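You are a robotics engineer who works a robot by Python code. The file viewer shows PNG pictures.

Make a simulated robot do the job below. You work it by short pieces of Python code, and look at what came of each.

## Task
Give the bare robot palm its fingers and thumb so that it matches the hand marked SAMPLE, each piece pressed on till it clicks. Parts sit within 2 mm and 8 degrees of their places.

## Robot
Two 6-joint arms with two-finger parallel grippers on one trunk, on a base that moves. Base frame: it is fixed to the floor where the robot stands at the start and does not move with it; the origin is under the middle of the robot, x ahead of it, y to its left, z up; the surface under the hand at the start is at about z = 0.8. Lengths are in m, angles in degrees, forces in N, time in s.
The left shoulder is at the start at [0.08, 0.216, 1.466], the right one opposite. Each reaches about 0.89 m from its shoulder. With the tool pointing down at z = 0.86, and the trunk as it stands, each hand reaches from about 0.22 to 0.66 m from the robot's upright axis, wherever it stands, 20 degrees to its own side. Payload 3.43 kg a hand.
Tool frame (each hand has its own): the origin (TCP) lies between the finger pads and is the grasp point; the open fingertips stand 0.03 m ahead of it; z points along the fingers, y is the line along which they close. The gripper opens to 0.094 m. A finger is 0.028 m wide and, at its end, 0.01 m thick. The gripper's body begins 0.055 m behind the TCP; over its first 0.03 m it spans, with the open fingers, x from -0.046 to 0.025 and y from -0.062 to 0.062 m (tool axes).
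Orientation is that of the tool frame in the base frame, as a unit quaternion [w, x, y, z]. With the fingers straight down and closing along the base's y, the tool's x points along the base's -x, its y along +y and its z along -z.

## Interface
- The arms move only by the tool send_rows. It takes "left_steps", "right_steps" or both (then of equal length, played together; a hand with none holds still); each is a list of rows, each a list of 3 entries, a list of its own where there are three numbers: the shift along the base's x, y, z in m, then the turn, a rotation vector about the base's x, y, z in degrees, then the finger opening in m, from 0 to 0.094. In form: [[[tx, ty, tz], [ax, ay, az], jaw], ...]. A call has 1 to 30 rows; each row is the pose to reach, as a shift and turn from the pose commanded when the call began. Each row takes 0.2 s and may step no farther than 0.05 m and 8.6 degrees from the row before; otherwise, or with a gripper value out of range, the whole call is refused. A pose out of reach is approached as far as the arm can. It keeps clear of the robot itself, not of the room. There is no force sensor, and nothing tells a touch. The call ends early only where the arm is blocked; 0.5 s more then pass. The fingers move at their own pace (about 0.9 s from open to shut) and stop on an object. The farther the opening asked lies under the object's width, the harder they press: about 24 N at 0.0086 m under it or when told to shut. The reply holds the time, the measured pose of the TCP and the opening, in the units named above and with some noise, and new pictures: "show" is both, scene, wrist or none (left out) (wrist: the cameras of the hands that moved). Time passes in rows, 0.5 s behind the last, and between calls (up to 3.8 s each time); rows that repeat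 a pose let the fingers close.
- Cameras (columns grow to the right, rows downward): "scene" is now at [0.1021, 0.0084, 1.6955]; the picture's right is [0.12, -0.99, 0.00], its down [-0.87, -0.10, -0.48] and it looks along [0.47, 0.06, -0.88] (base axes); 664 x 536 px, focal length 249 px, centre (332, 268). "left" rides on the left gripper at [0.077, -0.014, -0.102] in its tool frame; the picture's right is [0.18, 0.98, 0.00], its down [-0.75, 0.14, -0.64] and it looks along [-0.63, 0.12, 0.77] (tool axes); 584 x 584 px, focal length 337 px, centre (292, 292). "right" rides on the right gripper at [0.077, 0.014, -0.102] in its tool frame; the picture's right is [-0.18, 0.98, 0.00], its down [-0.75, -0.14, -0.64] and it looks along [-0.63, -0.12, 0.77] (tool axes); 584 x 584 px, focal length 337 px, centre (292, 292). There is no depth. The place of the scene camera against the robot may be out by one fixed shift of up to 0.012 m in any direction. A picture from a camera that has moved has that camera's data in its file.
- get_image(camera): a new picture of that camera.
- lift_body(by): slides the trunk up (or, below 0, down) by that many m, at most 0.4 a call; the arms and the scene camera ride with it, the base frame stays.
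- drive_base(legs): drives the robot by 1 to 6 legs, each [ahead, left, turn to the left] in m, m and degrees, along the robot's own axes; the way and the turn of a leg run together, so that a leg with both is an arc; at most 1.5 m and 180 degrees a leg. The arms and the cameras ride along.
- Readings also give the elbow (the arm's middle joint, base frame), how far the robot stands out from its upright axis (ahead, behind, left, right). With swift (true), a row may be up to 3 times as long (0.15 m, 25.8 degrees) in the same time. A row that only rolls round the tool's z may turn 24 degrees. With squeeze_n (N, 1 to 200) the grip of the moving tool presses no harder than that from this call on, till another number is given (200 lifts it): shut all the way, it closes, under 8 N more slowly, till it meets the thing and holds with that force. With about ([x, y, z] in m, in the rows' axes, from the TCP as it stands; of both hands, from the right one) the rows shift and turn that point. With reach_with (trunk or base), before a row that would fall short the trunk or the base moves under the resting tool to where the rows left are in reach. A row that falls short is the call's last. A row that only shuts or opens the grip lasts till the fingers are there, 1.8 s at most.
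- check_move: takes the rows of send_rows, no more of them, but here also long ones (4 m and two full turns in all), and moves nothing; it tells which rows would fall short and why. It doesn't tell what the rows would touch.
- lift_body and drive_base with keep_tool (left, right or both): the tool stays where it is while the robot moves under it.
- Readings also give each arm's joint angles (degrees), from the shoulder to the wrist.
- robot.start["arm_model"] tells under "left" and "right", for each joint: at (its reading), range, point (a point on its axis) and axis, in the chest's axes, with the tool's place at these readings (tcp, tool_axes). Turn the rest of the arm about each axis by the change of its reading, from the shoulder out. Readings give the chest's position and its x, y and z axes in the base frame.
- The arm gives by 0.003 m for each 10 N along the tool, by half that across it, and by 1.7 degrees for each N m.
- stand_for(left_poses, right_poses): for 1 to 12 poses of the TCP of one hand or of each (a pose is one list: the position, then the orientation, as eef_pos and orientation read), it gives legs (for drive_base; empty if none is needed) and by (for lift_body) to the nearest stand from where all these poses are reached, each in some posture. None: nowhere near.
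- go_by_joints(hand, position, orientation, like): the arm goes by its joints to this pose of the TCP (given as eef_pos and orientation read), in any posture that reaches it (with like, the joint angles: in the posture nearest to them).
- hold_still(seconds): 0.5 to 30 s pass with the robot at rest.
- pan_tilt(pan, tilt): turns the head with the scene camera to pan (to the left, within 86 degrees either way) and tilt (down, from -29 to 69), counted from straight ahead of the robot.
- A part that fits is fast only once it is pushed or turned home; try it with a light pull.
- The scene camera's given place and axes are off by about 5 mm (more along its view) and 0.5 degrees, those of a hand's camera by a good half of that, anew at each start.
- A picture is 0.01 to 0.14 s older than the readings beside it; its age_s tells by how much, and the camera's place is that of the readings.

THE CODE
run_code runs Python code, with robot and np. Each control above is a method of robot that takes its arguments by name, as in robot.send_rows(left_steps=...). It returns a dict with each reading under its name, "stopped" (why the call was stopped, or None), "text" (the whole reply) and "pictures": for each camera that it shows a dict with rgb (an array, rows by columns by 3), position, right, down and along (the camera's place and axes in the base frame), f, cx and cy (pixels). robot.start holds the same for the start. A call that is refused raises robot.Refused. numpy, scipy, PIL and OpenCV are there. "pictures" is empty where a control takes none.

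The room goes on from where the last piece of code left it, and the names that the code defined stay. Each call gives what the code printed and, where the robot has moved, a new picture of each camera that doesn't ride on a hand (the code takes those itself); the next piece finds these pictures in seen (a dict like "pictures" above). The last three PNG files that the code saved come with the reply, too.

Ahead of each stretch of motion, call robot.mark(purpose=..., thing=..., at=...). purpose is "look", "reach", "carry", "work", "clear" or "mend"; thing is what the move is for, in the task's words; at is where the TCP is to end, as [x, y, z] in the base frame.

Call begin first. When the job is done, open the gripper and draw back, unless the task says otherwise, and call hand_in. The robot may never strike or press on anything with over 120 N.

Request:
begin()

```text
The code runs in /workdir/runs/start0.
time: 0.0
left_eef_pos: [0.5596, 0.1998, 0.9997]
left_orientation: [0.0, 0.0, 1.0, 0.0]
left_opening: 0.0939
left_joint angles: [-1.9, 21.2, 0.0, 87.0, 0.0, -108.2, 1.9]
left_elbow: [0.2429, 0.2087, 1.1401]
right_eef_pos: [0.4417, -0.1323, 0.9993]
right_orientation: [0.0, 0.0, 1.0, 0.001]
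right_opening: 0.094
right_joint angles: [-13.1, 4.7, 0.0, 109.7, 0.0, -114.4, 13.1]
right_elbow: [0.1444, -0.2016, 1.1048]
trunk travel left (down, up): [-0.797, 0.043]
robot x, y, heading: [0.0028, 0.0029, -0.0]
stands out: [0.605, 0.332, 0.305, 0.304]
chest position: [0.0009, 0.0007, 1.4663]
chest axes: [[1.0, 0.0, -0.0002], [0.0, 1.0, 0.0], [0.0002, 0.0, 1.0]]
head pan, tilt: [6.7, 61.6]
at 0 s; pictures: scene
```

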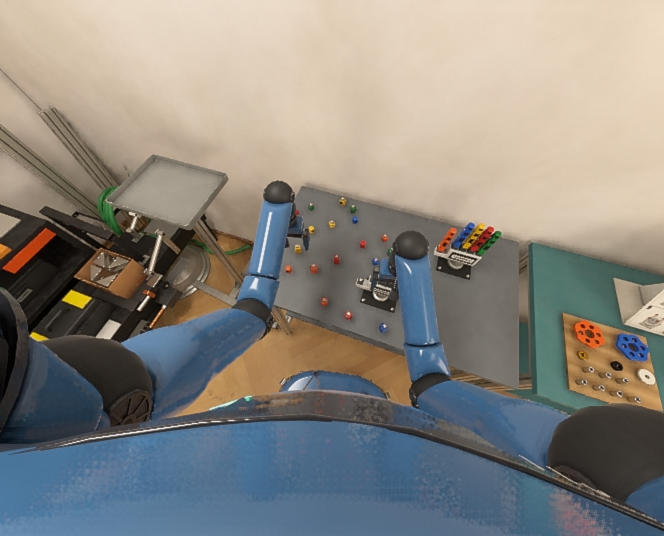

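```python
from PIL import Image
import json
print(robot.start.keys())
print({k:v for k,v in robot.start.items() if k not in('pictures',)})
P={}
for c in ['scene','left','right']:
    r=robot.get_image(camera=c)
    print(r.keys())
    p=r['pictures'][c]; P[c]=p
    print(c,{k:v for k,v in p.items() if k!='rgb'})
Image.fromarray(P['left']['rgb']).resize((1168,1168),Image.LANCZOS).save('l.png')
Image.fromarray(P['right']['rgb']).resize((1168,1168),Image.LANCZOS).save('r.png')
Image.fromarray(P['scene']['rgb']).crop((260,170,540,400)).resize((1400,1150),Image.LANCZOS).save('s.png')
```

```text
dict_keys(['stopped', 'text', 'time', 'left_eef_pos', 'left_orientation', 'left_opening', 'left_joint angles', 'left_elbow', 'right_eef_pos', 'right_orientation', 'right_opening', 'right_joint angles', 'right_elbow', 'trunk travel left (down, up)', 'robot x, y, heading', 'stands out', 'chest position', 'chest axes', 'head pan, tilt', 'pictures', 'arm_model'])
{'stopped': None, 'text': 'time: 0.0\nleft_eef_pos: [0.5596, 0.1998, 0.9997]\nleft_orientation: [0.0, 0.0, 1.0, 0.0]\nleft_opening: 0.0939\nleft_joint angles: [-1.9, 21.2, 0.0, 87.0, 0.0, -108.2, 1.9]\nleft_elbow: [0.2429, 0.2087, 1.1401]\nright_eef_pos: [0.4417, -0.1323, 0.9993]\nright_orientation: [0.0, 0.0, 1.0, 0.001]\nright_opening: 0.094\nright_joint angles: [-13.1, 4.7, 0.0, 109.7, 0.0, -114.4, 13.1]\nright_elbow: [0.1444, -0.2016, 1.1048]\ntrunk travel left (down, up): [-0.797, 0.043]\nrobot x, y, heading: [0.0028, 0.0029, -0.0]\nstands out: [0.605, 0.332, 0.305, 0.304]\nchest position: [0.0009, 0.0007, 1.4663]\nchest axes: [[1.0, 0.0, -0.0002], [0.0, 1.0, 0.0], [0.0002, 0.0, 1.0]]\nhead pan, tilt: [6.7, 61.6]', 'time': 0.0, 'left_eef_pos': [0.5596, 0.1998, 0.9997], 'left_orientation': [0.0, 0.0, 1.0, 0.0], 'left_opening':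 0.0939, 'left_joint angles': [-1.9, 21.2, 0.0, 87.0, 0.0, -108.2, 1.9], 'left_elbow': [0.2429, 0.2087, 1.1401], 'right_eef_pos': [0.4417, -0.1323, 0.9993], 'right_orientation': [0.0, 0.0, 1.0, 0.001], 'right_opening': 0.094, 'right_joint angles': [-13.1, 4.7, 0.0, 109.7, 0.0, -114.4, 13.1], 'right_elbow': [0.1444, -0.2016, 1.1048], 'trunk travel left (down, up)': [-0.797, 0.043], 'robot x, y, heading': [0.0028, 0.0029, -0.0], 'stands out': [0.605, 0.332, 0.305, 0.304], 'chest position': [0.0009, 0.0007, 1.4663], 'chest axes': [[1.0, 0.0, -0.0002], [0.0, 1.0, 0.0], [0.0002, 0.0, 1.0]], 'head pan, tilt': [6.7, 61.6], 'arm_model': {'left': {'at': [-1.95, 21.18, 0.0, 87.0, 0.0, -108.19, 1.94], 'range': [[-107.0, 107.0], [-66.0, 124.0], [0.0, 0.0], [2.0, 147.0], [-164.0, 164.0], [-115.0, 115.0], [-172.0, 172.0]], 'point': [[0.0796, 0.2156, 0.1021], [0.0797, 0.2156, 0.0002], [0.119, 0.2143, -0.1011], [0.2451, 0.21, -0.3243], [0.3532, 0.2063, -0.3277], [0.5582, 0.1994, -0.2603], [0.5582, 0.1994, -0.3303]], 'axis': [[-0.0002, 0.0, 1.0], [-0.0339, -0.9994, 0.0], [0.0, 0.0, 0.0], [-0.0339, -0.9994, 0.0], [-0.9495, 0.0323, -0.3122], [-0.0339, -0.9994, -0.0001], [-0.0001, 0.0, 1.0]], 'slides': [False, False, False, False, False, False, False], 'tcp': [0.5582, 0.1994, -0.4653], 'tool_axes': [[-1.0, 0.0, -0.0001], [0.0, 1.0, 0.0], [0.0001, 0.0, -1.0]]}, 'right': {'at': [-13.07, 4.69, 0.0, 109.72, 0.0, -114.41, 13.08], 'range': [[-107.0, 107.0], [-66.0, 124.0], [0.0, 0.0], [2.0, 147.0], [-164.0, 164.0], [-115.0, 115.0], [-172.0, 172.0]], 'point': [[0.0796, -0.2156, 0.1021], [0.0797, -0.2156, 0.0002], [0.0883, -0.2136, -0.1081], [0.1445, -0.2006, -0.358], [0.2496, -0.1762, -0.3496], [0.4411, -0.1317, -0.2604], [0.4411, -0.1317, -0.3304]], 'axis': [[0.0002, 0.0, -1.0], [0.2262, -0.9741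, 0.0], [0.0, 0.0, 0.0], [0.2262, -0.9741, 0.0], [0.8869, 0.206, 0.4135], [0.2262, -0.9741, 0.0], [0.0003, 0.0, -1.0]], 'slides': [False, False, False, False, False, False, False], 'tcp': [0.4411, -0.1317, -0.4654], 'tool_axes': [[-1.0, 0.0002, -0.0003], [0.0002, 1.0, 0.0], [0.0003, 0.0, -1.0]]}}}
dict_keys(['stopped', 'text', 'taken', 'pictures'])
scene {'position': array([0.1021, 0.0084, 1.6955]), 'right': array([ 0.116 , -0.9932,  0.    ]), 'down': array([-0.8739, -0.1021, -0.4752]), 'along': array([ 0.472 ,  0.0552, -0.8799]), 'f': 248.8, 'cx': 332.0, 'cy': 268.0, 'age_s': 0.017}
dict_keys(['stopped', 'text', 'taken', 'pictures'])
left {'position': array([0.4806, 0.1854, 1.1012]), 'right': array([-1.852e-01,  9.827e-01,  6.000e-04]), 'down': array([0.7534, 0.1416, 0.6422]), 'along': array([ 0.631 ,  0.1193, -0.7666]), 'f': 336.7, 'cx': 292.0, 'cy': 292.0, 'age_s': 0.021}
dict_keys(['stopped', 'text', 'taken', 'pictures'])
right {'position': array([ 0.3636, -0.1163,  1.102 ]), 'right': array([ 0.1851,  0.9827, -0.0011]), 'down': array([ 0.7538, -0.1414,  0.6418]), 'along': array([ 0.6305, -0.1197, -0.7669]), 'f': 336.7, 'cx': 292.0, 'cy': 292.0, 'age_s': 0.019}
at 0 s; pictures: l.png, r.png, s.png
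```

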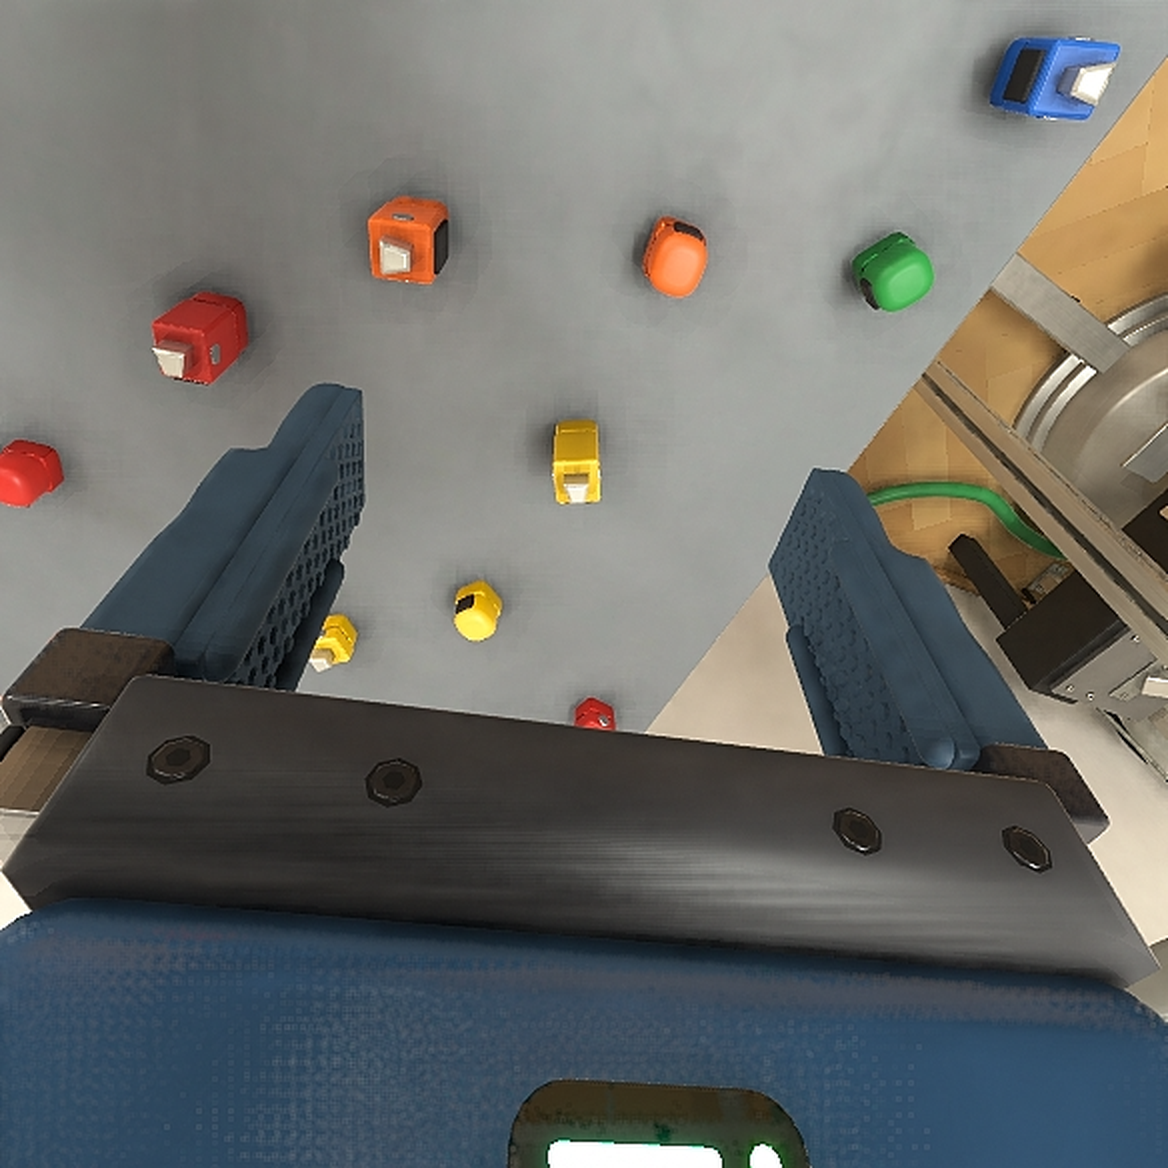

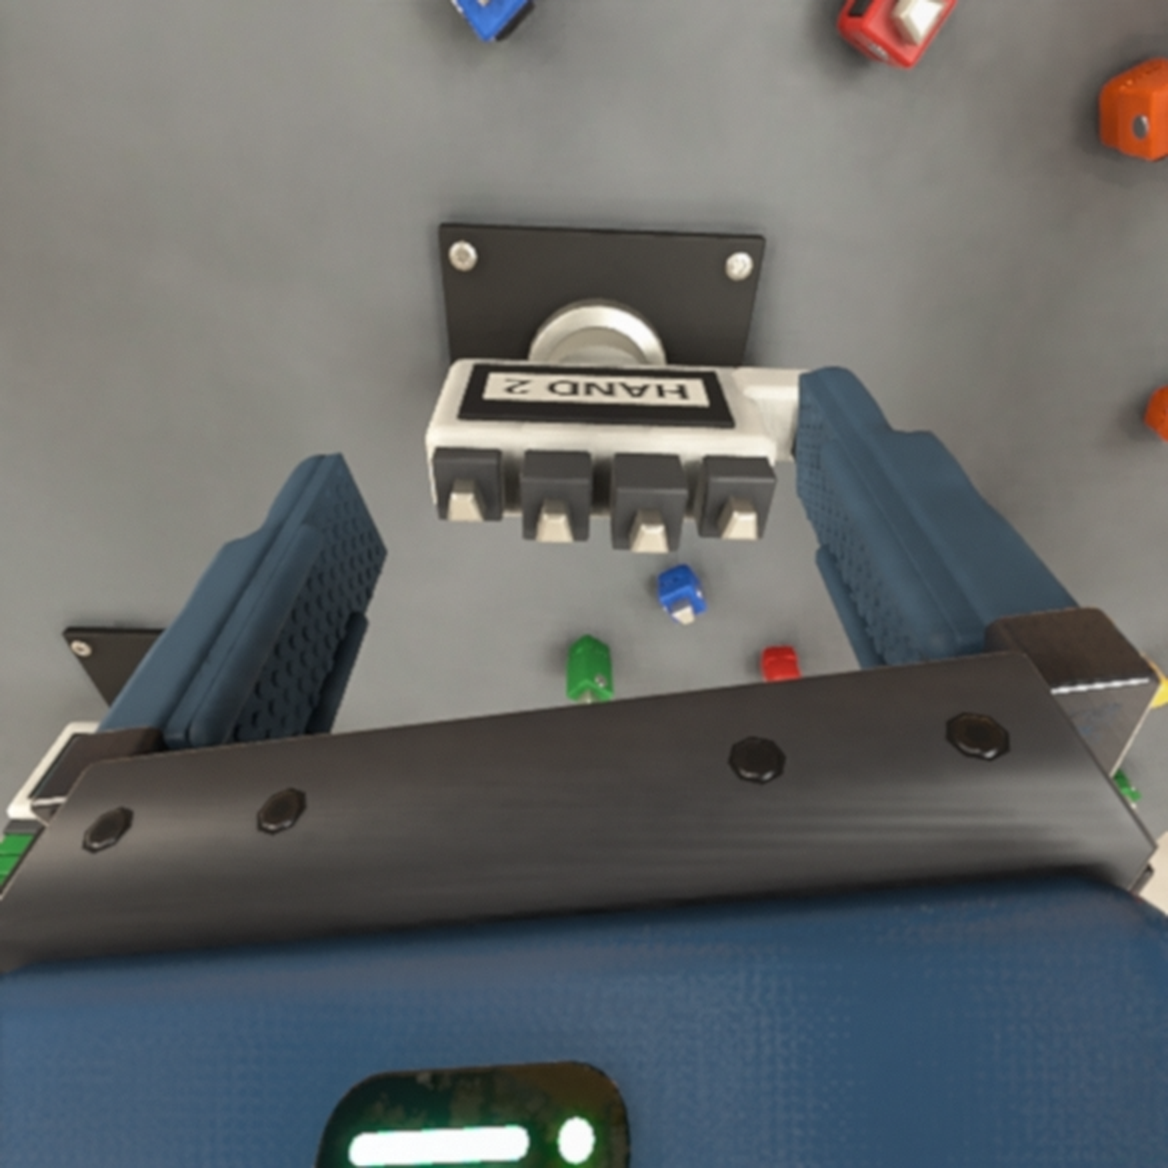

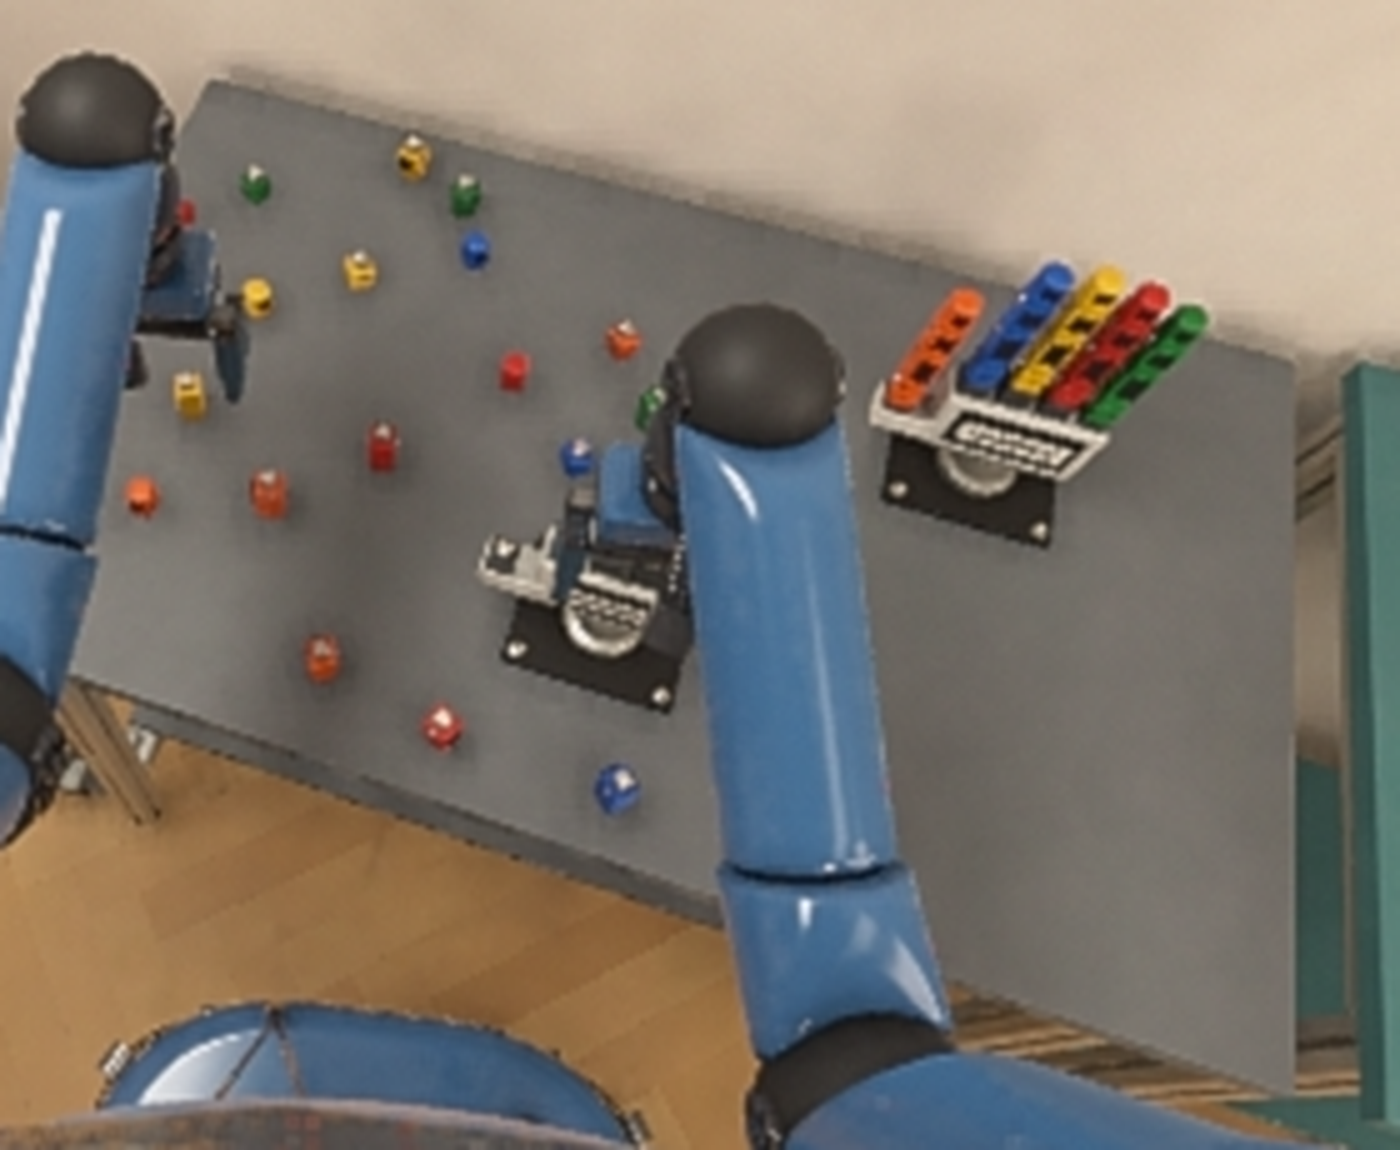

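```python
import cv2
from scipy.spatial.transform import Rotation as Rot
def grab(c,n=1):
    ps=[robot.get_image(camera=c)['pictures'][c] for _ in range(n)]
    p=dict(ps[-1]); p['rgb']=np.mean([q['rgb'].astype(float) for q in ps],0)
    for k in ['position','right','down','along']:
        p[k]=np.mean([q[k] for q in ps],0)
    return p
def ray(p,u,v):
    d=p['along']+p['right']*(u-p['cx'])/p['f']+p['down']*(v-p['cy'])/p['f']
    return d/np.linalg.norm(d)
def onz(p,u,v,z):
    d=ray(p,u,v); return p['position']+d*(z-p['position'][2])/d[2]
def proj(p,X):
    X=np.asarray(X,float)-p['position']
    w=X@p['along']
    return np.stack([p['cx']+p['f']*(X@p['right'])/w,p['cy']+p['f']*(X@p['down'])/w],-1)
def u8(a): return np.clip(a,0,255).astype(np.uint8)
def crop(p,box,s,name=None,gamma=1.0):
    a=p['rgb'] if isinstance(p,dict) else p
    a=255*(np.clip(a,0,255)/255.)**gamma
    im=Image.fromarray(u8(a)).crop(box)
    im=im.resize((im.width*s,im.height*s),Image.BICUBIC)
    if name: im.save(name)
    return im
S0=grab('scene',12); L0=grab('left',6); R0=grab('right',6)
crop(S0,(425,212,510,287),14,'s.png',0.8)
crop(S0,(270,185,400,345),8,'s2.png',0.8)
crop(R0,(200,100,430,330),5,'r.png',0.8)
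print(onz(S0,455,268,0.8),onz(S0,379,298,0.8))
print(robot.get_image(camera='left')['text'])
```

```text
[ 0.64083222 -0.43513788  0.8       ] [ 0.47335201 -0.12989363  0.8       ]
taken
at 0 s; pictures: s.png, s2.png, r.png
```

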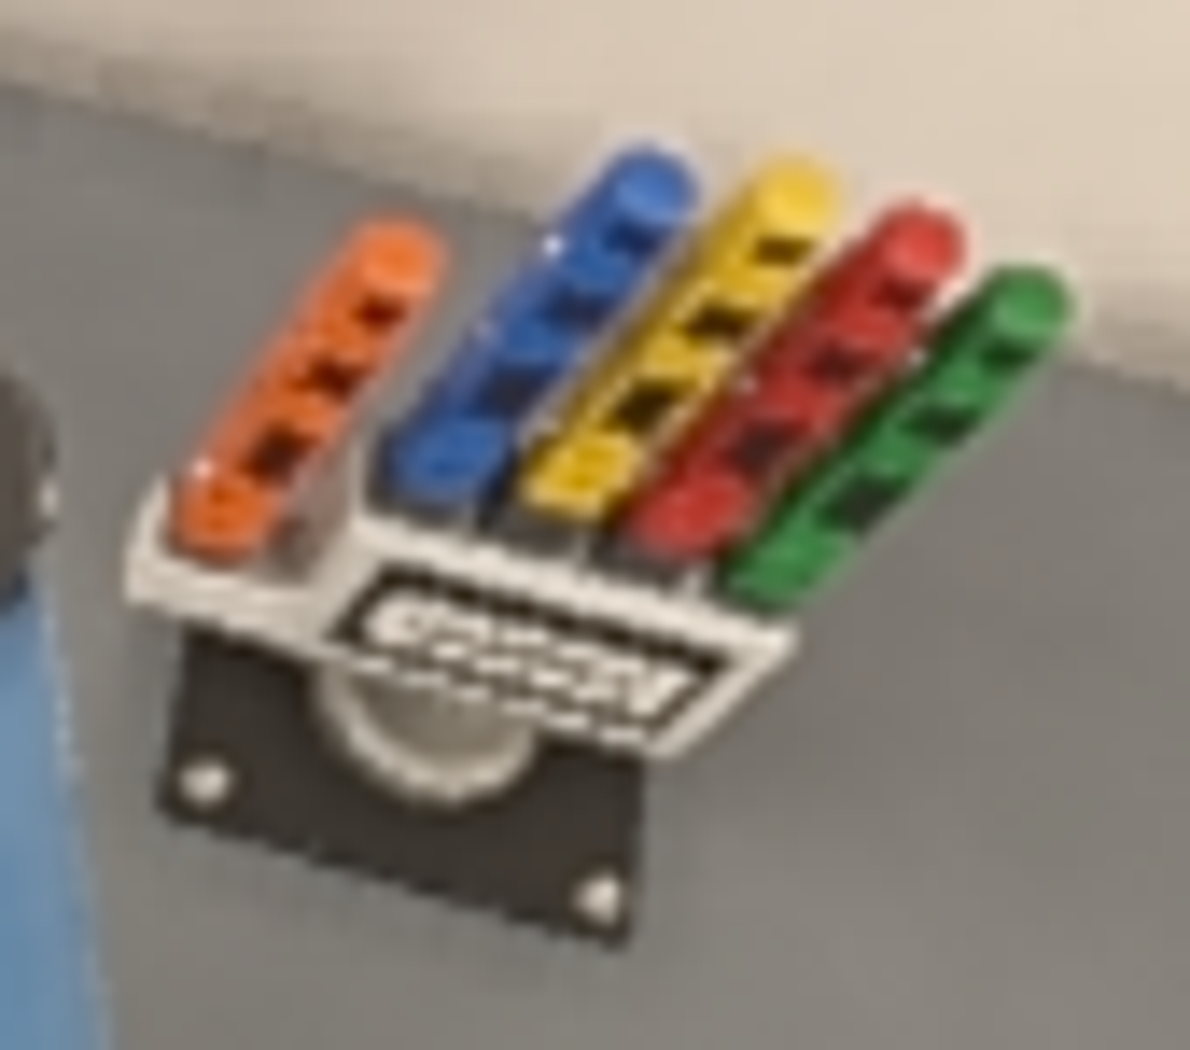

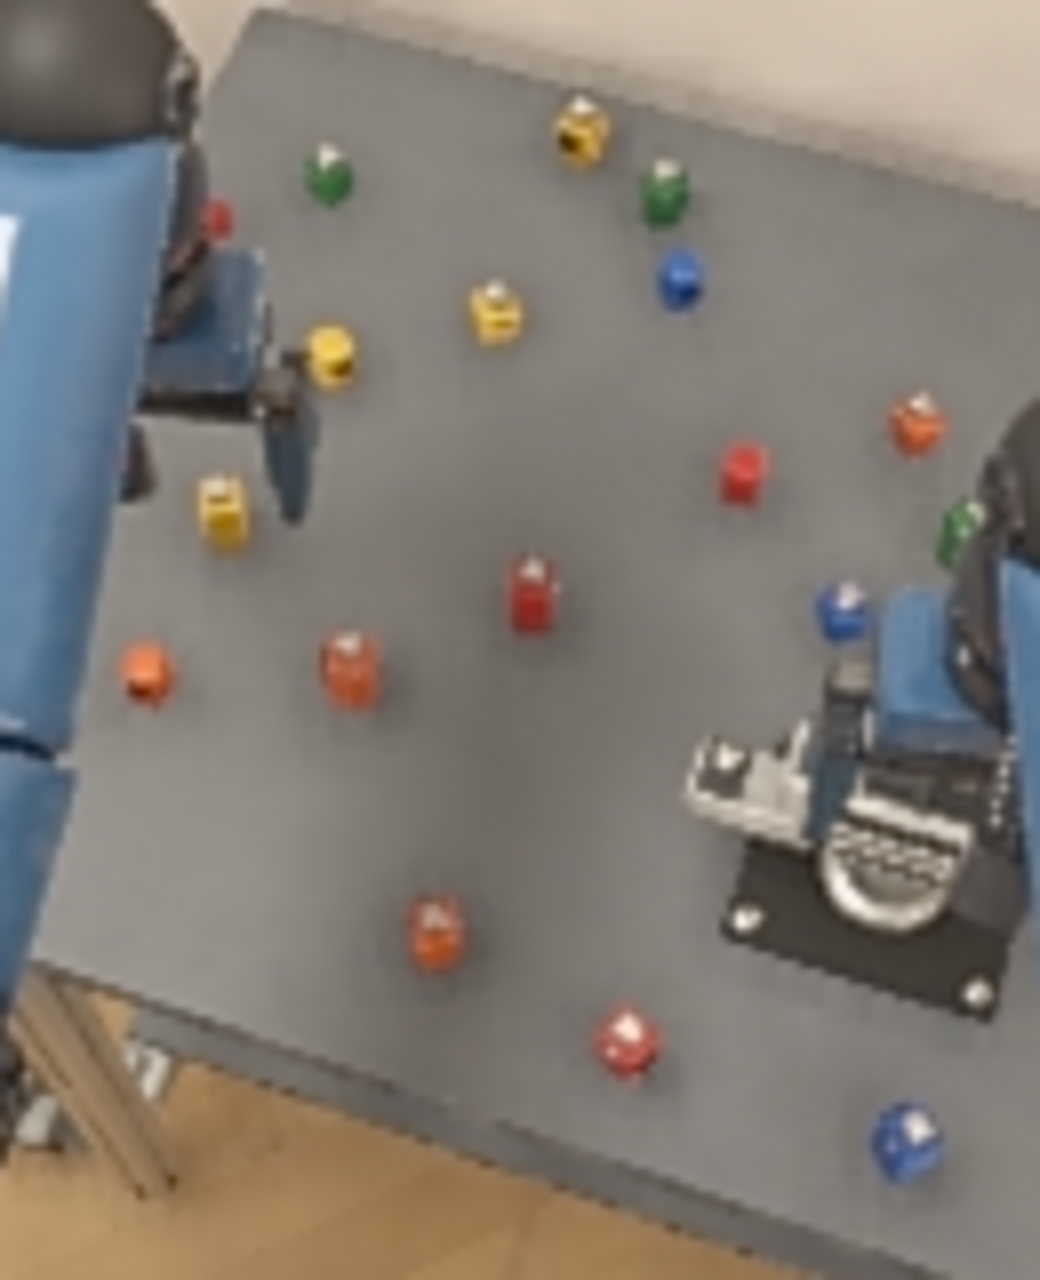

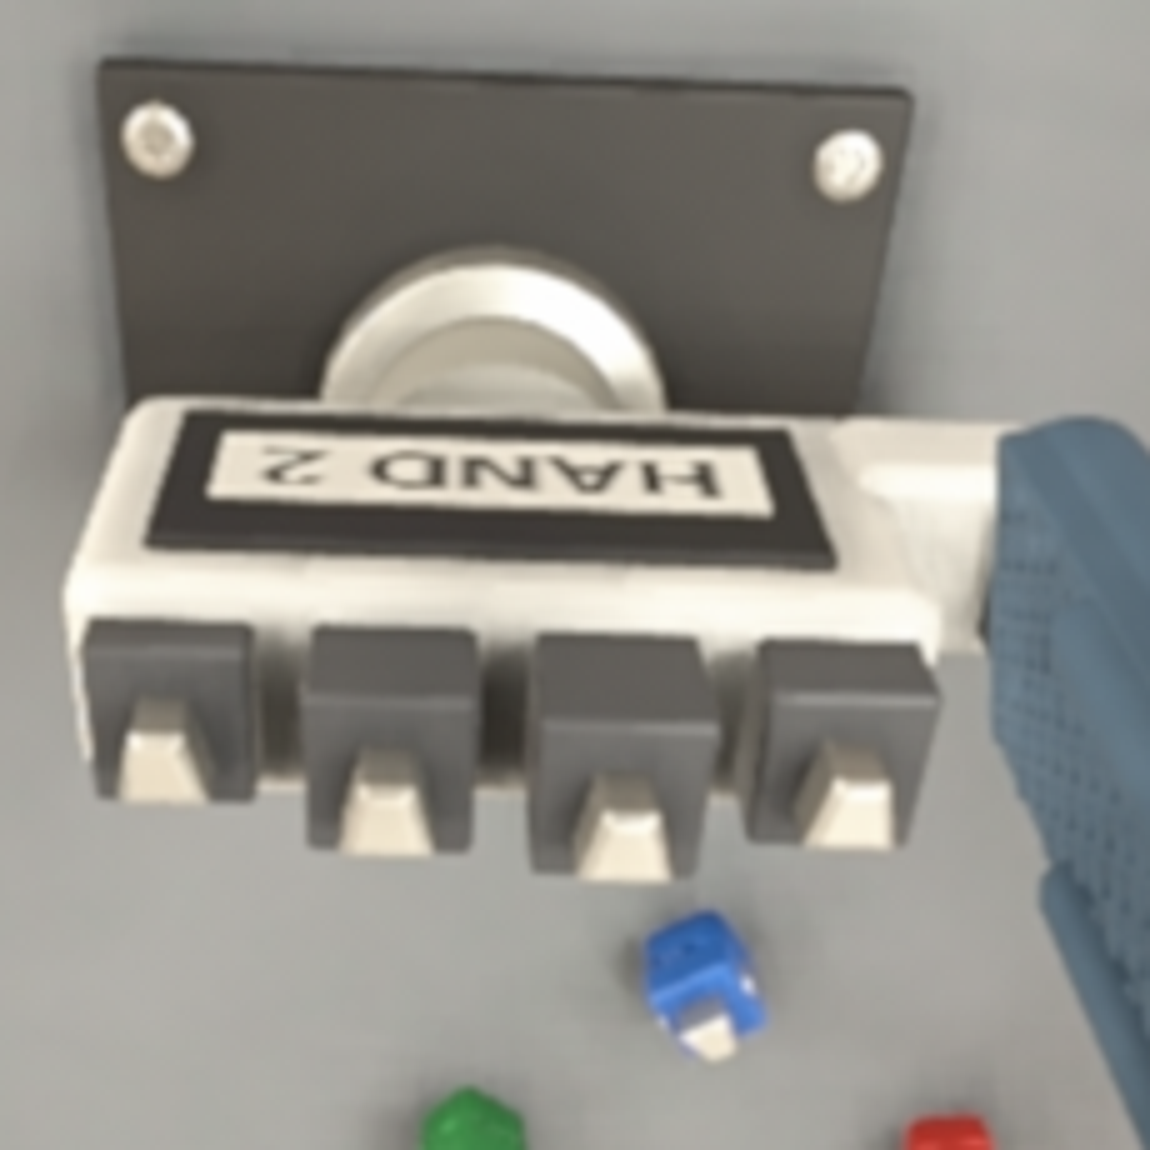

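```python
import time
pts={'O_tip':(147,675),'O_a':(350,670),'O_b':(435,930),'O_c':(918,425),'Y_a':(580,135),'Y_b':(495,315),'Y_tip':(330,355),'Y_c':(222,515),
'R_a':(215,220),'R_tip':(743,475),'R_b':(532,595),'R_c':(627,1042),'G_a':(328,175),'G_b':(665,190),'G_c':(960,530),'B_tip':(680,280),'B_a':(843,610),'B_b':(907,1140)}
for k,(u,v) in pts.items():
    X=onz(S0,270+u/8-.5,185+v/8-.5,0.815); print(k,X.round(3),'L',proj(L0,X).round(0)*2,'R',proj(R0,X).round(0)*2)
print('Gtip',onz(L0,893/2,272/2,0.815),'Bl',onz(L0,1055/2,78/2,0.815))
for u,v in [(302,186),(519,242),(519,389),(275,305)]: print(onz(S0,u,v,0.8))
a=np.array([np.r_[p['position'],p['along']] for p in [robot.get_image(camera='left')['pictures']['left'] for _ in range(6)]]);print(a)
print([m for m in dir(robot) if not m.startswith('_')])
import os; print(os.cpu_count())
```

```text
O_tip [0.55  0.239 0.815] L [684. 274.] R [1460.  370.]
O_a [0.565 0.138 0.815] L [428. 262.] R [1196.  438.]
O_b [0.432 0.078 0.815] L [ 212. -318.] R [1156.  136.]
O_c [ 0.748 -0.143  0.815] L [-134.  528.] R [650. 742.]
Y_a [0.934 0.058 0.815] L [296. 776.] R [918. 850.]
Y_b [0.796 0.092 0.815] L [336. 650.] R [994. 746.]
Y_tip [0.758 0.179 0.815] L [486. 626.] R [1150.  694.]
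Y_c [0.648 0.219 0.815] L [588. 476.] R [1300.  552.]
R_a [0.845 0.259 0.815] L [592. 732.] R [1230.  760.]
R_tip [ 0.705 -0.051  0.815] L [ 30. 486.] R [786. 684.]
R_b [0.619 0.052 0.815] L [222. 356.] R [982. 554.]
R_c [ 0.388 -0.016  0.815] L [-306. -800.] R [894.  44.]
G_a [0.886 0.201 0.815] L [498. 758.] R [1122.  800.]
G_b [0.897 0.005 0.815] L [212. 736.] R [856. 834.]
G_c [ 0.684 -0.165  0.815] L [-258.  406.] R [602. 684.]
B_tip [ 0.832 -0.008  0.815] L [172. 670.] R [844. 790.]
B_a [ 0.628 -0.106  0.815] L [-178.  308.] R [686. 608.]
B_b [ 0.358 -0.144  0.815] L [-1392. -1532.] R [498.  20.]
Gtip [0.53358377 0.32115214 0.815     ] Bl [0.46578313 0.34588821 0.815     ]
[1.02576928 0.26668009 0.8       ]
[ 0.80374232 -0.7257263   0.8       ]
[ 0.21025167 -0.58882632  0.8       ]
[0.39928785 0.26045781 0.8       ]
[[ 0.4806  0.1854  1.1012  0.631   0.1193 -0.7666]
 [ 0.4806  0.1854  1.1012  0.631   0.1193 -0.7666]
 [ 0.4806  0.1854  1.1012  0.631   0.1193 -0.7666]
 [ 0.4806  0.1854  1.1012  0.631   0.1193 -0.7666]
 [ 0.4806  0.1854  1.1012  0.631   0.1193 -0.7666]
 [ 0.4806  0.1854  1.1012  0.631   0.1193 -0.7666]]
['Refused', 'start']
2
at 0 s; pictures: none, as the robot has not moved
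```

```python
def Rdown(yaw):
    return Rot.from_euler('z',yaw,degrees=True)*Rot.from_quat([0,1,0,0])
def q_of(R):
    x,y,z,w=R.as_quat(); return [float(w),float(x),float(y),float(z)]
def R_of(q): return Rot.from_quat([q[1],q[2],q[3],q[0]])
print(q_of(Rdown(0)))
XY={k:onz(S0,270+u/8-.5,185+v/8-.5,0.815)[:2] for k,(u,v) in pts.items()}
XY['G_tip']=np.array([0.534,0.321]);XY['B_c']=np.array([0.466,0.346])
for k,xy in XY.items():
    r=robot.stand_for(left_poses=[[float(xy[0]),float(xy[1]),0.838]+q_of(Rdown(0))])
    r2=robot.stand_for(right_poses=[[float(xy[0]),float(xy[1]),0.838]+q_of(Rdown(0))])
    print(k,xy.round(3),r['text'].replace('\n',' '),'| R:',r2['text'].replace('\n',' '))
crop(S0,(200,270,560,450),4,'s.png',0.7)
```

```text
[0.0, 0.0, 1.0, 0.0]
O_tip [0.55  0.239] legs: [] by: -0.2 | R: legs: [[0.15, 0.15, 0.0]] by: -0.1
O_a [0.565 0.138] legs: [] by: -0.2 | R: legs: [[0.075, 0.075, 0.0]] by: -0.2
O_b [0.432 0.078] legs: [] by: -0.1 | R: legs: [[0.075, 0.0, 0.0]] by: -0.1
O_c [ 0.748 -0.143] legs: [[0.075, -0.225, 0.0], [0.0, 0.0, -30.0]] by: -0.2 | R: legs: [[0.075, 0.0, 0.0], [0.0, 0.0, 30.0]] by: -0.2
Y_a [0.934 0.058] legs: [[0.15, 0.15, 0.0], [0.0, 0.0, -60.0]] by: -0.2 | R: legs: [[0.15, 0.15, 0.0], [0.0, 0.0, 60.0]] by: -0.2
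Y_b [0.796 0.092] legs: [[0.075, 0.0, 0.0], [0.0, 0.0, -60.0]] by: -0.2 | R: legs: [[0.15, 0.15, 0.0], [0.0, 0.0, 30.0]] by: -0.2
Y_tip [0.758 0.179] legs: [[0.15, 0.15, 0.0], [0.0, 0.0, -15.0]] by: -0.2 | R: legs: [[0.15, 0.15, 0.0], [0.0, 0.0, 30.0]] by: -0.2
Y_c [0.648 0.219] legs: [[0.075, 0.0, 0.0]] by: -0.2 | R: legs: [[0.15, 0.15, 0.0]] by: -0.2
R_a [0.845 0.259] legs: [[0.15, 0.15, 0.0], [0.0, 0.0, -30.0]] by: -0.2 | R: legs: [[0.15, 0.15, 0.0], [0.0, 0.0, 60.0]] by: -0.2
R_tip [ 0.705 -0.051] legs: [[0.075, 0.0, 0.0], [0.0, 0.0, -30.0]] by: -0.2 | R: legs: [[0.15, 0.15, 0.0]] by: -0.2
R_b [0.619 0.052] legs: [[0.075, 0.0, 0.0]] by: -0.2 | R: legs: [[0.075, 0.075, 0.0]] by: -0.2
R_c [ 0.388 -0.016] legs: [] by: -0.1 | R: legs: [] by: -0.1
G_a [0.886 0.201] legs: [[0.15, 0.15, 0.0], [0.0, 0.0, -60.0]] by: -0.2 | R: legs: [[0.15, 0.15, 0.0], [0.0, 0.0, 60.0]] by: -0.2
G_b [0.897 0.005] legs: [[0.15, 0.15, 0.0], [0.0, 0.0, -60.0]] by: -0.2 | R: legs: [[0.15, 0.15, 0.0], [0.0, 0.0, 60.0]] by: -0.2
G_c [ 0.684 -0.165] legs: [[0.075, -0.075, 0.0], [0.0, 0.0, -30.0]] by: -0.2 | R: legs: [[0.075, 0.0, 0.0], [0.0, 0.0, 15.0]] by: -0.2
B_tip [ 0.832 -0.008] legs: [[0.15, 0.15, 0.0], [0.0, 0.0, -60.0]] by: -0.2 | R: legs: [[0.15, 0.15, 0.0], [0.0, 0.0, 30.0]] by: -0.2
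B_a [ 0.628 -0.106] legs: [[0.075, -0.15, 0.0]] by: -0.2 | R: legs: [[0.075, 0.0, 0.0]] by: -0.2
B_b [ 0.358 -0.144] legs: [[0.075, -0.075, 0.0]] by: 0.0 | R: legs: [] by: 0.0
G_tip [0.534 0.321] legs: [] by: -0.2 | R: legs: [[0.075, 0.225, 0.0]] by: -0.2
B_c [0.466 0.346] legs: [] by: -0.1 | R: legs: [[0.075, 0.3, 0.0]] by: -0.1
at 0 s; pictures: scene, s.png
```

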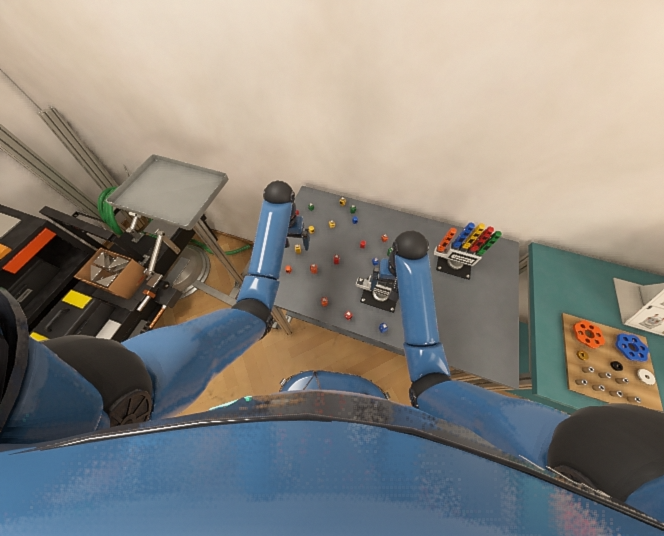

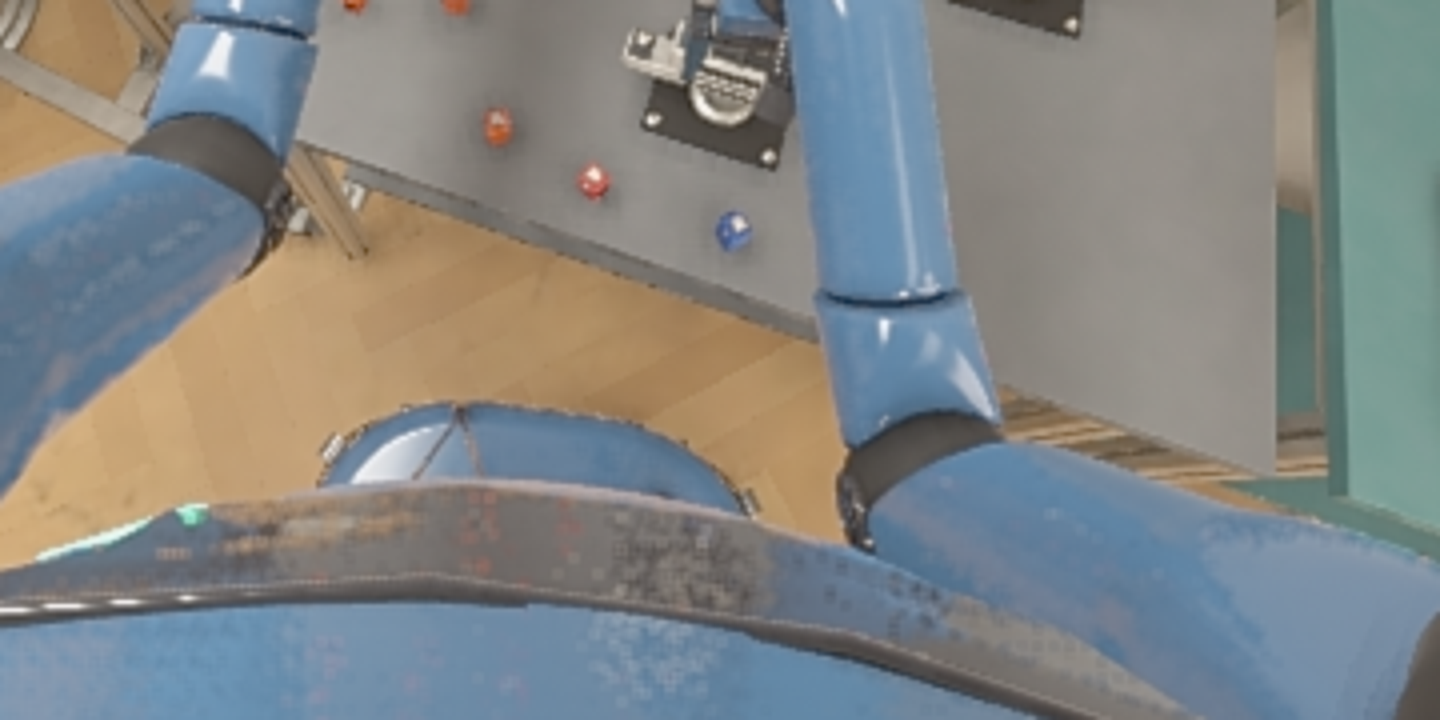

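```python
def tri(obs):
    A=np.zeros((3,3));b=np.zeros(3)
    for p,u,v in obs:
        d=ray(p,u,v);M=np.eye(3)-np.outer(d,d);A+=M;b+=M@p['position']
    X=np.linalg.solve(A,b)
    return X,[ (proj(p,X)-[u,v]).round(1) for p,u,v in obs]
r5=lambda u,v:(200+u/5-.5,100+v/5-.5)
s8=lambda u,v:(270+u/8-.5,185+v/8-.5)
s14=lambda u,v:(425+u/14-.5,212+v/14-.5)
print('bolts',tri([(R0,*r5(157,138)),(S0,*s8(978,993))]),tri([(R0,*r5(848,163)),(S0,*s8(746,917))]))
print('L/R orange',tri([(L0,395/2,257/2),(S0,*s8(347,642))]))
for z in (0.8,0.805):
    c1,c2=onz(R0,*r5(100,62),z),onz(R0,*r5(913,92),z);print(c1,c2,np.linalg.norm(c1-c2),np.degrees(np.arctan2(*(c2-c1)[1::-1])))
for z in (0.81,0.815,0.82):
    print('collar',onz(R0,*r5(490,260),z),onz(R0,*r5(322,405),z),onz(R0,*r5(665,410),z))
for z in (0.90,0.92,0.94,0.96):
    print(z,[onz(R0,*r5(*q),z)[:2].round(4) for q in [(162,768),(388,820),(626,848),(853,812)]])
c1,c2=onz(S0,*s14(155,805),0.805),onz(S0,*s14(630,945),0.805);print(c1,c2,np.linalg.norm(c1-c2),np.degrees(np.arctan2(*(c1-c2)[1::-1])))
c3,c4=onz(S0,*s8(722,935),0.805),onz(S0,*s8(993,1022),0.805);print(c3,c4,np.linalg.norm(c3-c4),np.degrees(np.arctan2(*(c3-c4)[1::-1])))
for z in (0.98,1.0,1.02,1.04,1.06):
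    print(z,[onz(S0,*s14(*q),z)[:2].round(3) for q in [(395,255),(645,185),(790,195),(915,240),(1025,300)]])
for z in (0.86,0.88,0.9): print(z,onz(S0,*s8(727,757),z))
```

```text
bolts (array([ 0.41546586, -0.16773747,  0.85559923]), [array([ 1. , -0.3]), array([0.2, 0. ])]) (array([ 0.45187258, -0.0683293 ,  0.81431803]), [array([2.3, 4.5]), array([0.3, 1. ])])
L/R orange (array([0.5511345 , 0.13532125, 0.86593992]), [array([-1.5,  1.9]), array([-0.3,  0.3])])
[ 0.41459834 -0.18586195  0.8       ] [ 0.44335789 -0.05684205  0.8       ] 0.13218640755282207 77.43376214797057
[ 0.413754   -0.18471026  0.805     ] [ 0.4420374  -0.05782645  0.805     ] 0.12999789087148395 77.43376214797058
collar [ 0.45361402 -0.12889832  0.81      ] [ 0.47255536 -0.1624812   0.81      ] [ 0.48467519 -0.10288677  0.81      ]
collar [ 0.45207269 -0.12868259  0.815     ] [ 0.47068969 -0.16169043  0.815     ] [ 0.48260199 -0.10311645  0.815     ]
collar [ 0.45053135 -0.12846687  0.82      ] [ 0.46882401 -0.16089966  0.82      ] [ 0.48052878 -0.10334613  0.82      ]
0.9 [array([ 0.4862, -0.1833]), array([ 0.501 , -0.1535]), array([ 0.5124, -0.1199]), array([ 0.5121, -0.0867])]
0.92 [array([ 0.4741, -0.1766]), array([ 0.4874, -0.1498]), array([ 0.4977, -0.1196]), array([ 0.4974, -0.0896])]
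0.94 [array([ 0.4619, -0.17  ]), array([ 0.4738, -0.1461]), array([ 0.4829, -0.1192]), array([ 0.4827, -0.0925])]
0.96 [array([ 0.4498, -0.1634]), array([ 0.4602, -0.1424]), array([ 0.4682, -0.1189]), array([ 0.468 , -0.0955])]
[ 0.62396918 -0.35379806  0.805     ] [ 0.59382259 -0.48405216  0.805     ] 0.1336972237780435 76.96865488508323
[ 0.4491007  -0.05697163  0.805     ] [ 0.42094019 -0.18454782  0.805     ] 0.13064723152026717 77.55242844907625
0.98 [array([ 0.69 , -0.356]), array([ 0.72 , -0.423]), array([ 0.721, -0.459]), array([ 0.71 , -0.488]), array([ 0.694, -0.513])]
1.0 [array([ 0.673, -0.346]), array([ 0.703, -0.411]), array([ 0.704, -0.446]), array([ 0.693, -0.475]), array([ 0.677, -0.498])]
1.02 [array([ 0.657, -0.336]), array([ 0.686, -0.398]), array([ 0.687, -0.433]), array([ 0.676, -0.461]), array([ 0.661, -0.483])]
1.04 [array([ 0.641, -0.326]), array([ 0.668, -0.386]), array([ 0.669, -0.42 ]), array([ 0.659, -0.447]), array([ 0.644, -0.469])]
1.06 [array([ 0.624, -0.315]), array([ 0.651, -0.374]), array([ 0.652, -0.407]), array([ 0.642, -0.433]), array([ 0.628, -0.454])]
0.86 [ 0.51575124 -0.04967416  0.86      ]
0.88 [ 0.50584936 -0.048284    0.88      ]
0.9 [ 0.49594747 -0.04689383  0.9       ]
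at 0 s; pictures: none, as the robot has not moved
```

```python
th=np.radians(-12.57); N=np.array([np.cos(th),np.sin(th),0]); T=np.array([-np.sin(th),np.cos(th),0]); Z=np.array([0,0,1.])
def nt(X): X=np.r_[X,0][:3] if len(X)==2 else np.asarray(X); return np.array([X@N,X@T,X[2]])
def fromnt(n,t,z): return n*N+t*T+z*Z
crop(S0,(170,215,370,395),6,'s.png',0.7)
# floor ortho view
def ortho(p,z,x0,x1,y0,y1,res):
    xs=np.arange(x1,x0,-res); ys=np.arange(y1,y0,-res)
    G=np.stack(np.meshgrid(xs,ys,indexing='ij'),-1); G=np.concatenate([G,np.full(G.shape[:2]+(1,),z)],-1)
    uv=proj(p,G).astype(np.float32)
    return cv2.remap(p['rgb'].astype(np.float32),uv[...,0]-.5,uv[...,1]-.5,cv2.INTER_CUBIC)
o=u8(255*(np.clip(ortho(S0,0,-0.2,1.3,-1.0,1.4,0.002),0,255)/255)**.7).copy()
for x in np.arange(-0.2,1.3,0.1):
    v=int((1.3-x)/0.002); cv2.line(o,(0,v),(25,v),(255,0,0),1); cv2.putText(o,'%.1f'%x,(28,v+4),0,0.4,(255,0,0))
for y in np.arange(-1,1.4,0.1):
    u=int((1.4-y)/0.002); cv2.line(o,(u,0),(u,25),(255,0,0),1); cv2.putText(o,'%.1f'%y,(u-10,40),0,0.4,(255,0,0))
Image.fromarray(o).save('s2.png')
print('leg foot',onz(S0,289,333.5,0),nt(onz(S0,289,333.5,0)))
for z in (0,0.1,0.2,0.4,0.7): print(z,'strip',nt(onz(S0,200+345/4,270+180/4,z)).round(3),nt(onz(S0,200+815/4,270+342/4,z)).round(3),'base front',onz(S0,200+470/4,270+402/4,z).round(3))
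```

```text
leg foot [0.47643437 0.34576999 0.        ] [0.38976395 0.44116965 0.        ]
0 strip [0.502 0.512 0.   ] [ 0.505 -0.322  0.   ] base front [0.268 0.12  0.   ]
0.1 strip [0.478 0.484 0.1  ] [ 0.481 -0.301  0.1  ] base front [0.258 0.114 0.1  ]
0.2 strip [0.454 0.455 0.2  ] [ 0.457 -0.28   0.2  ] base front [0.248 0.107 0.2  ]
0.4 strip [0.407 0.398 0.4  ] [ 0.409 -0.239  0.4  ] base front [0.229 0.094 0.4  ]
0.7 strip [0.335 0.313 0.7  ] [ 0.337 -0.176  0.7  ] base front [0.199 0.074 0.7  ]
at 0 s; pictures: s.png, s2.png
```

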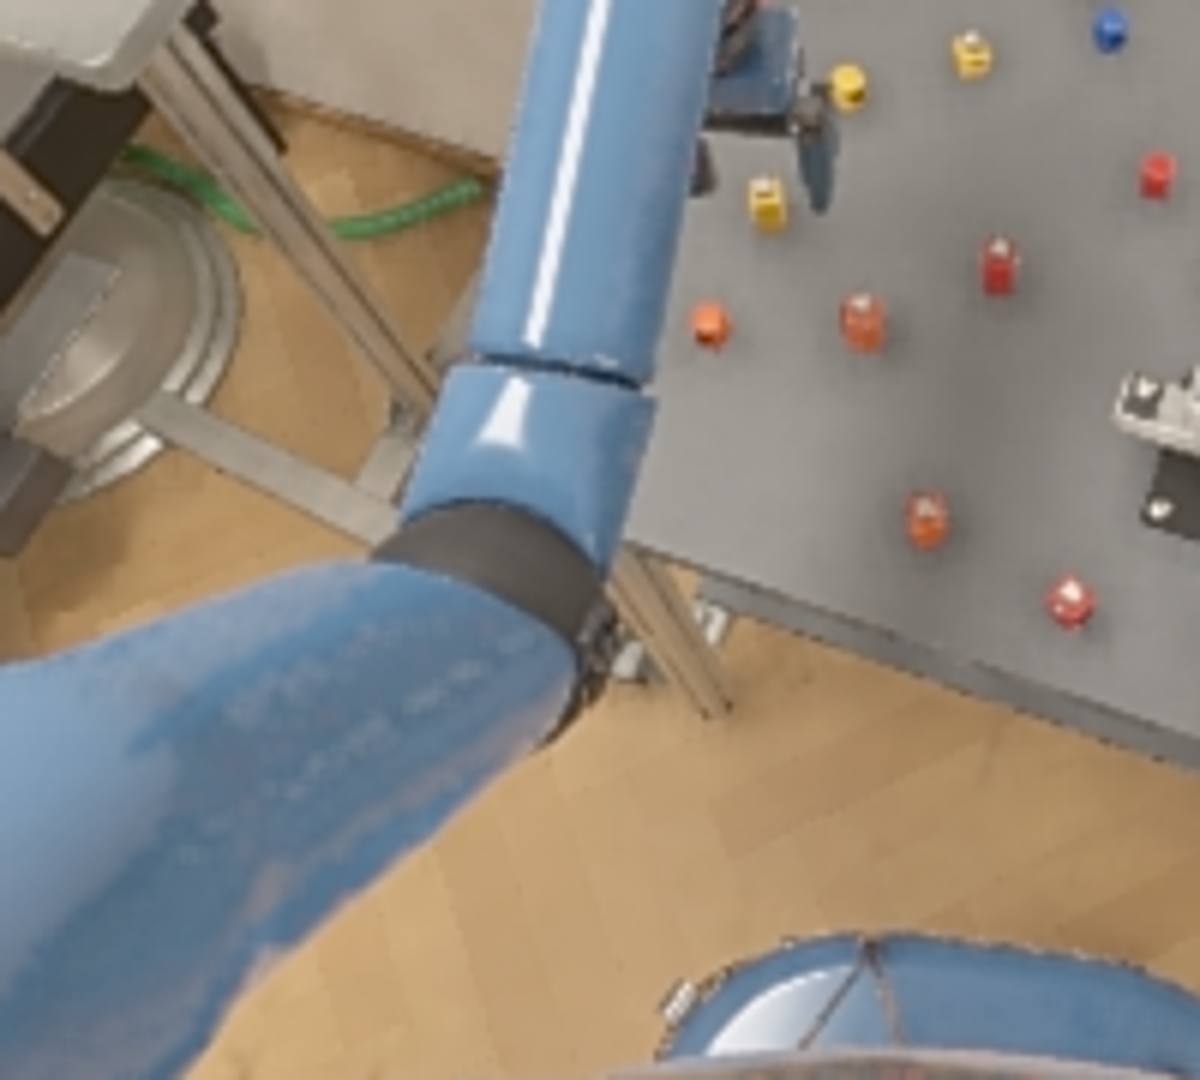

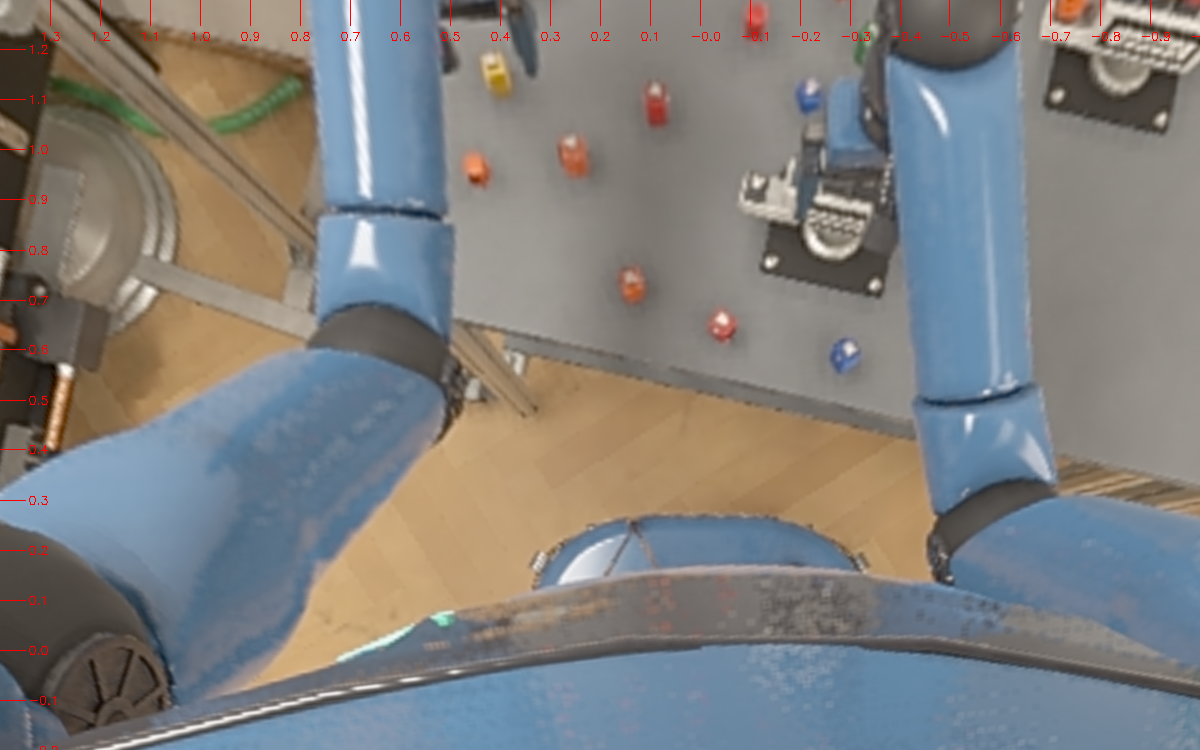

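```python
a=robot.get_image(camera='left')['pictures']['left']['rgb'].astype(float);b=robot.get_image(camera='left')['pictures']['left']['rgb'].astype(float)
print('noise',np.std(a-b)/1.414)
def sheet(p,cs,half=36,s=6,cols=3,name='s.png',gamma=0.85):
    ims=[crop(p,(int(u)-half,int(v)-half,int(u)+half,int(v)+half),s,None,gamma) for u,v in cs]
    w=2*half*s; rows=(len(ims)+cols-1)//cols
    o=Image.new('RGB',(w*cols,w*rows))
    for i,im in enumerate(ims): o.paste(im,((i%cols)*w,(i//cols)*w))
    o.save(name)
sheet(L0,[(527,39),(204,120),(100,169),(338,128),(447,136),(288,231),(239,305),(165,320),(20,237)])
```

```text
noise 0.9091609587765807
at 0 s; pictures: s.png
```

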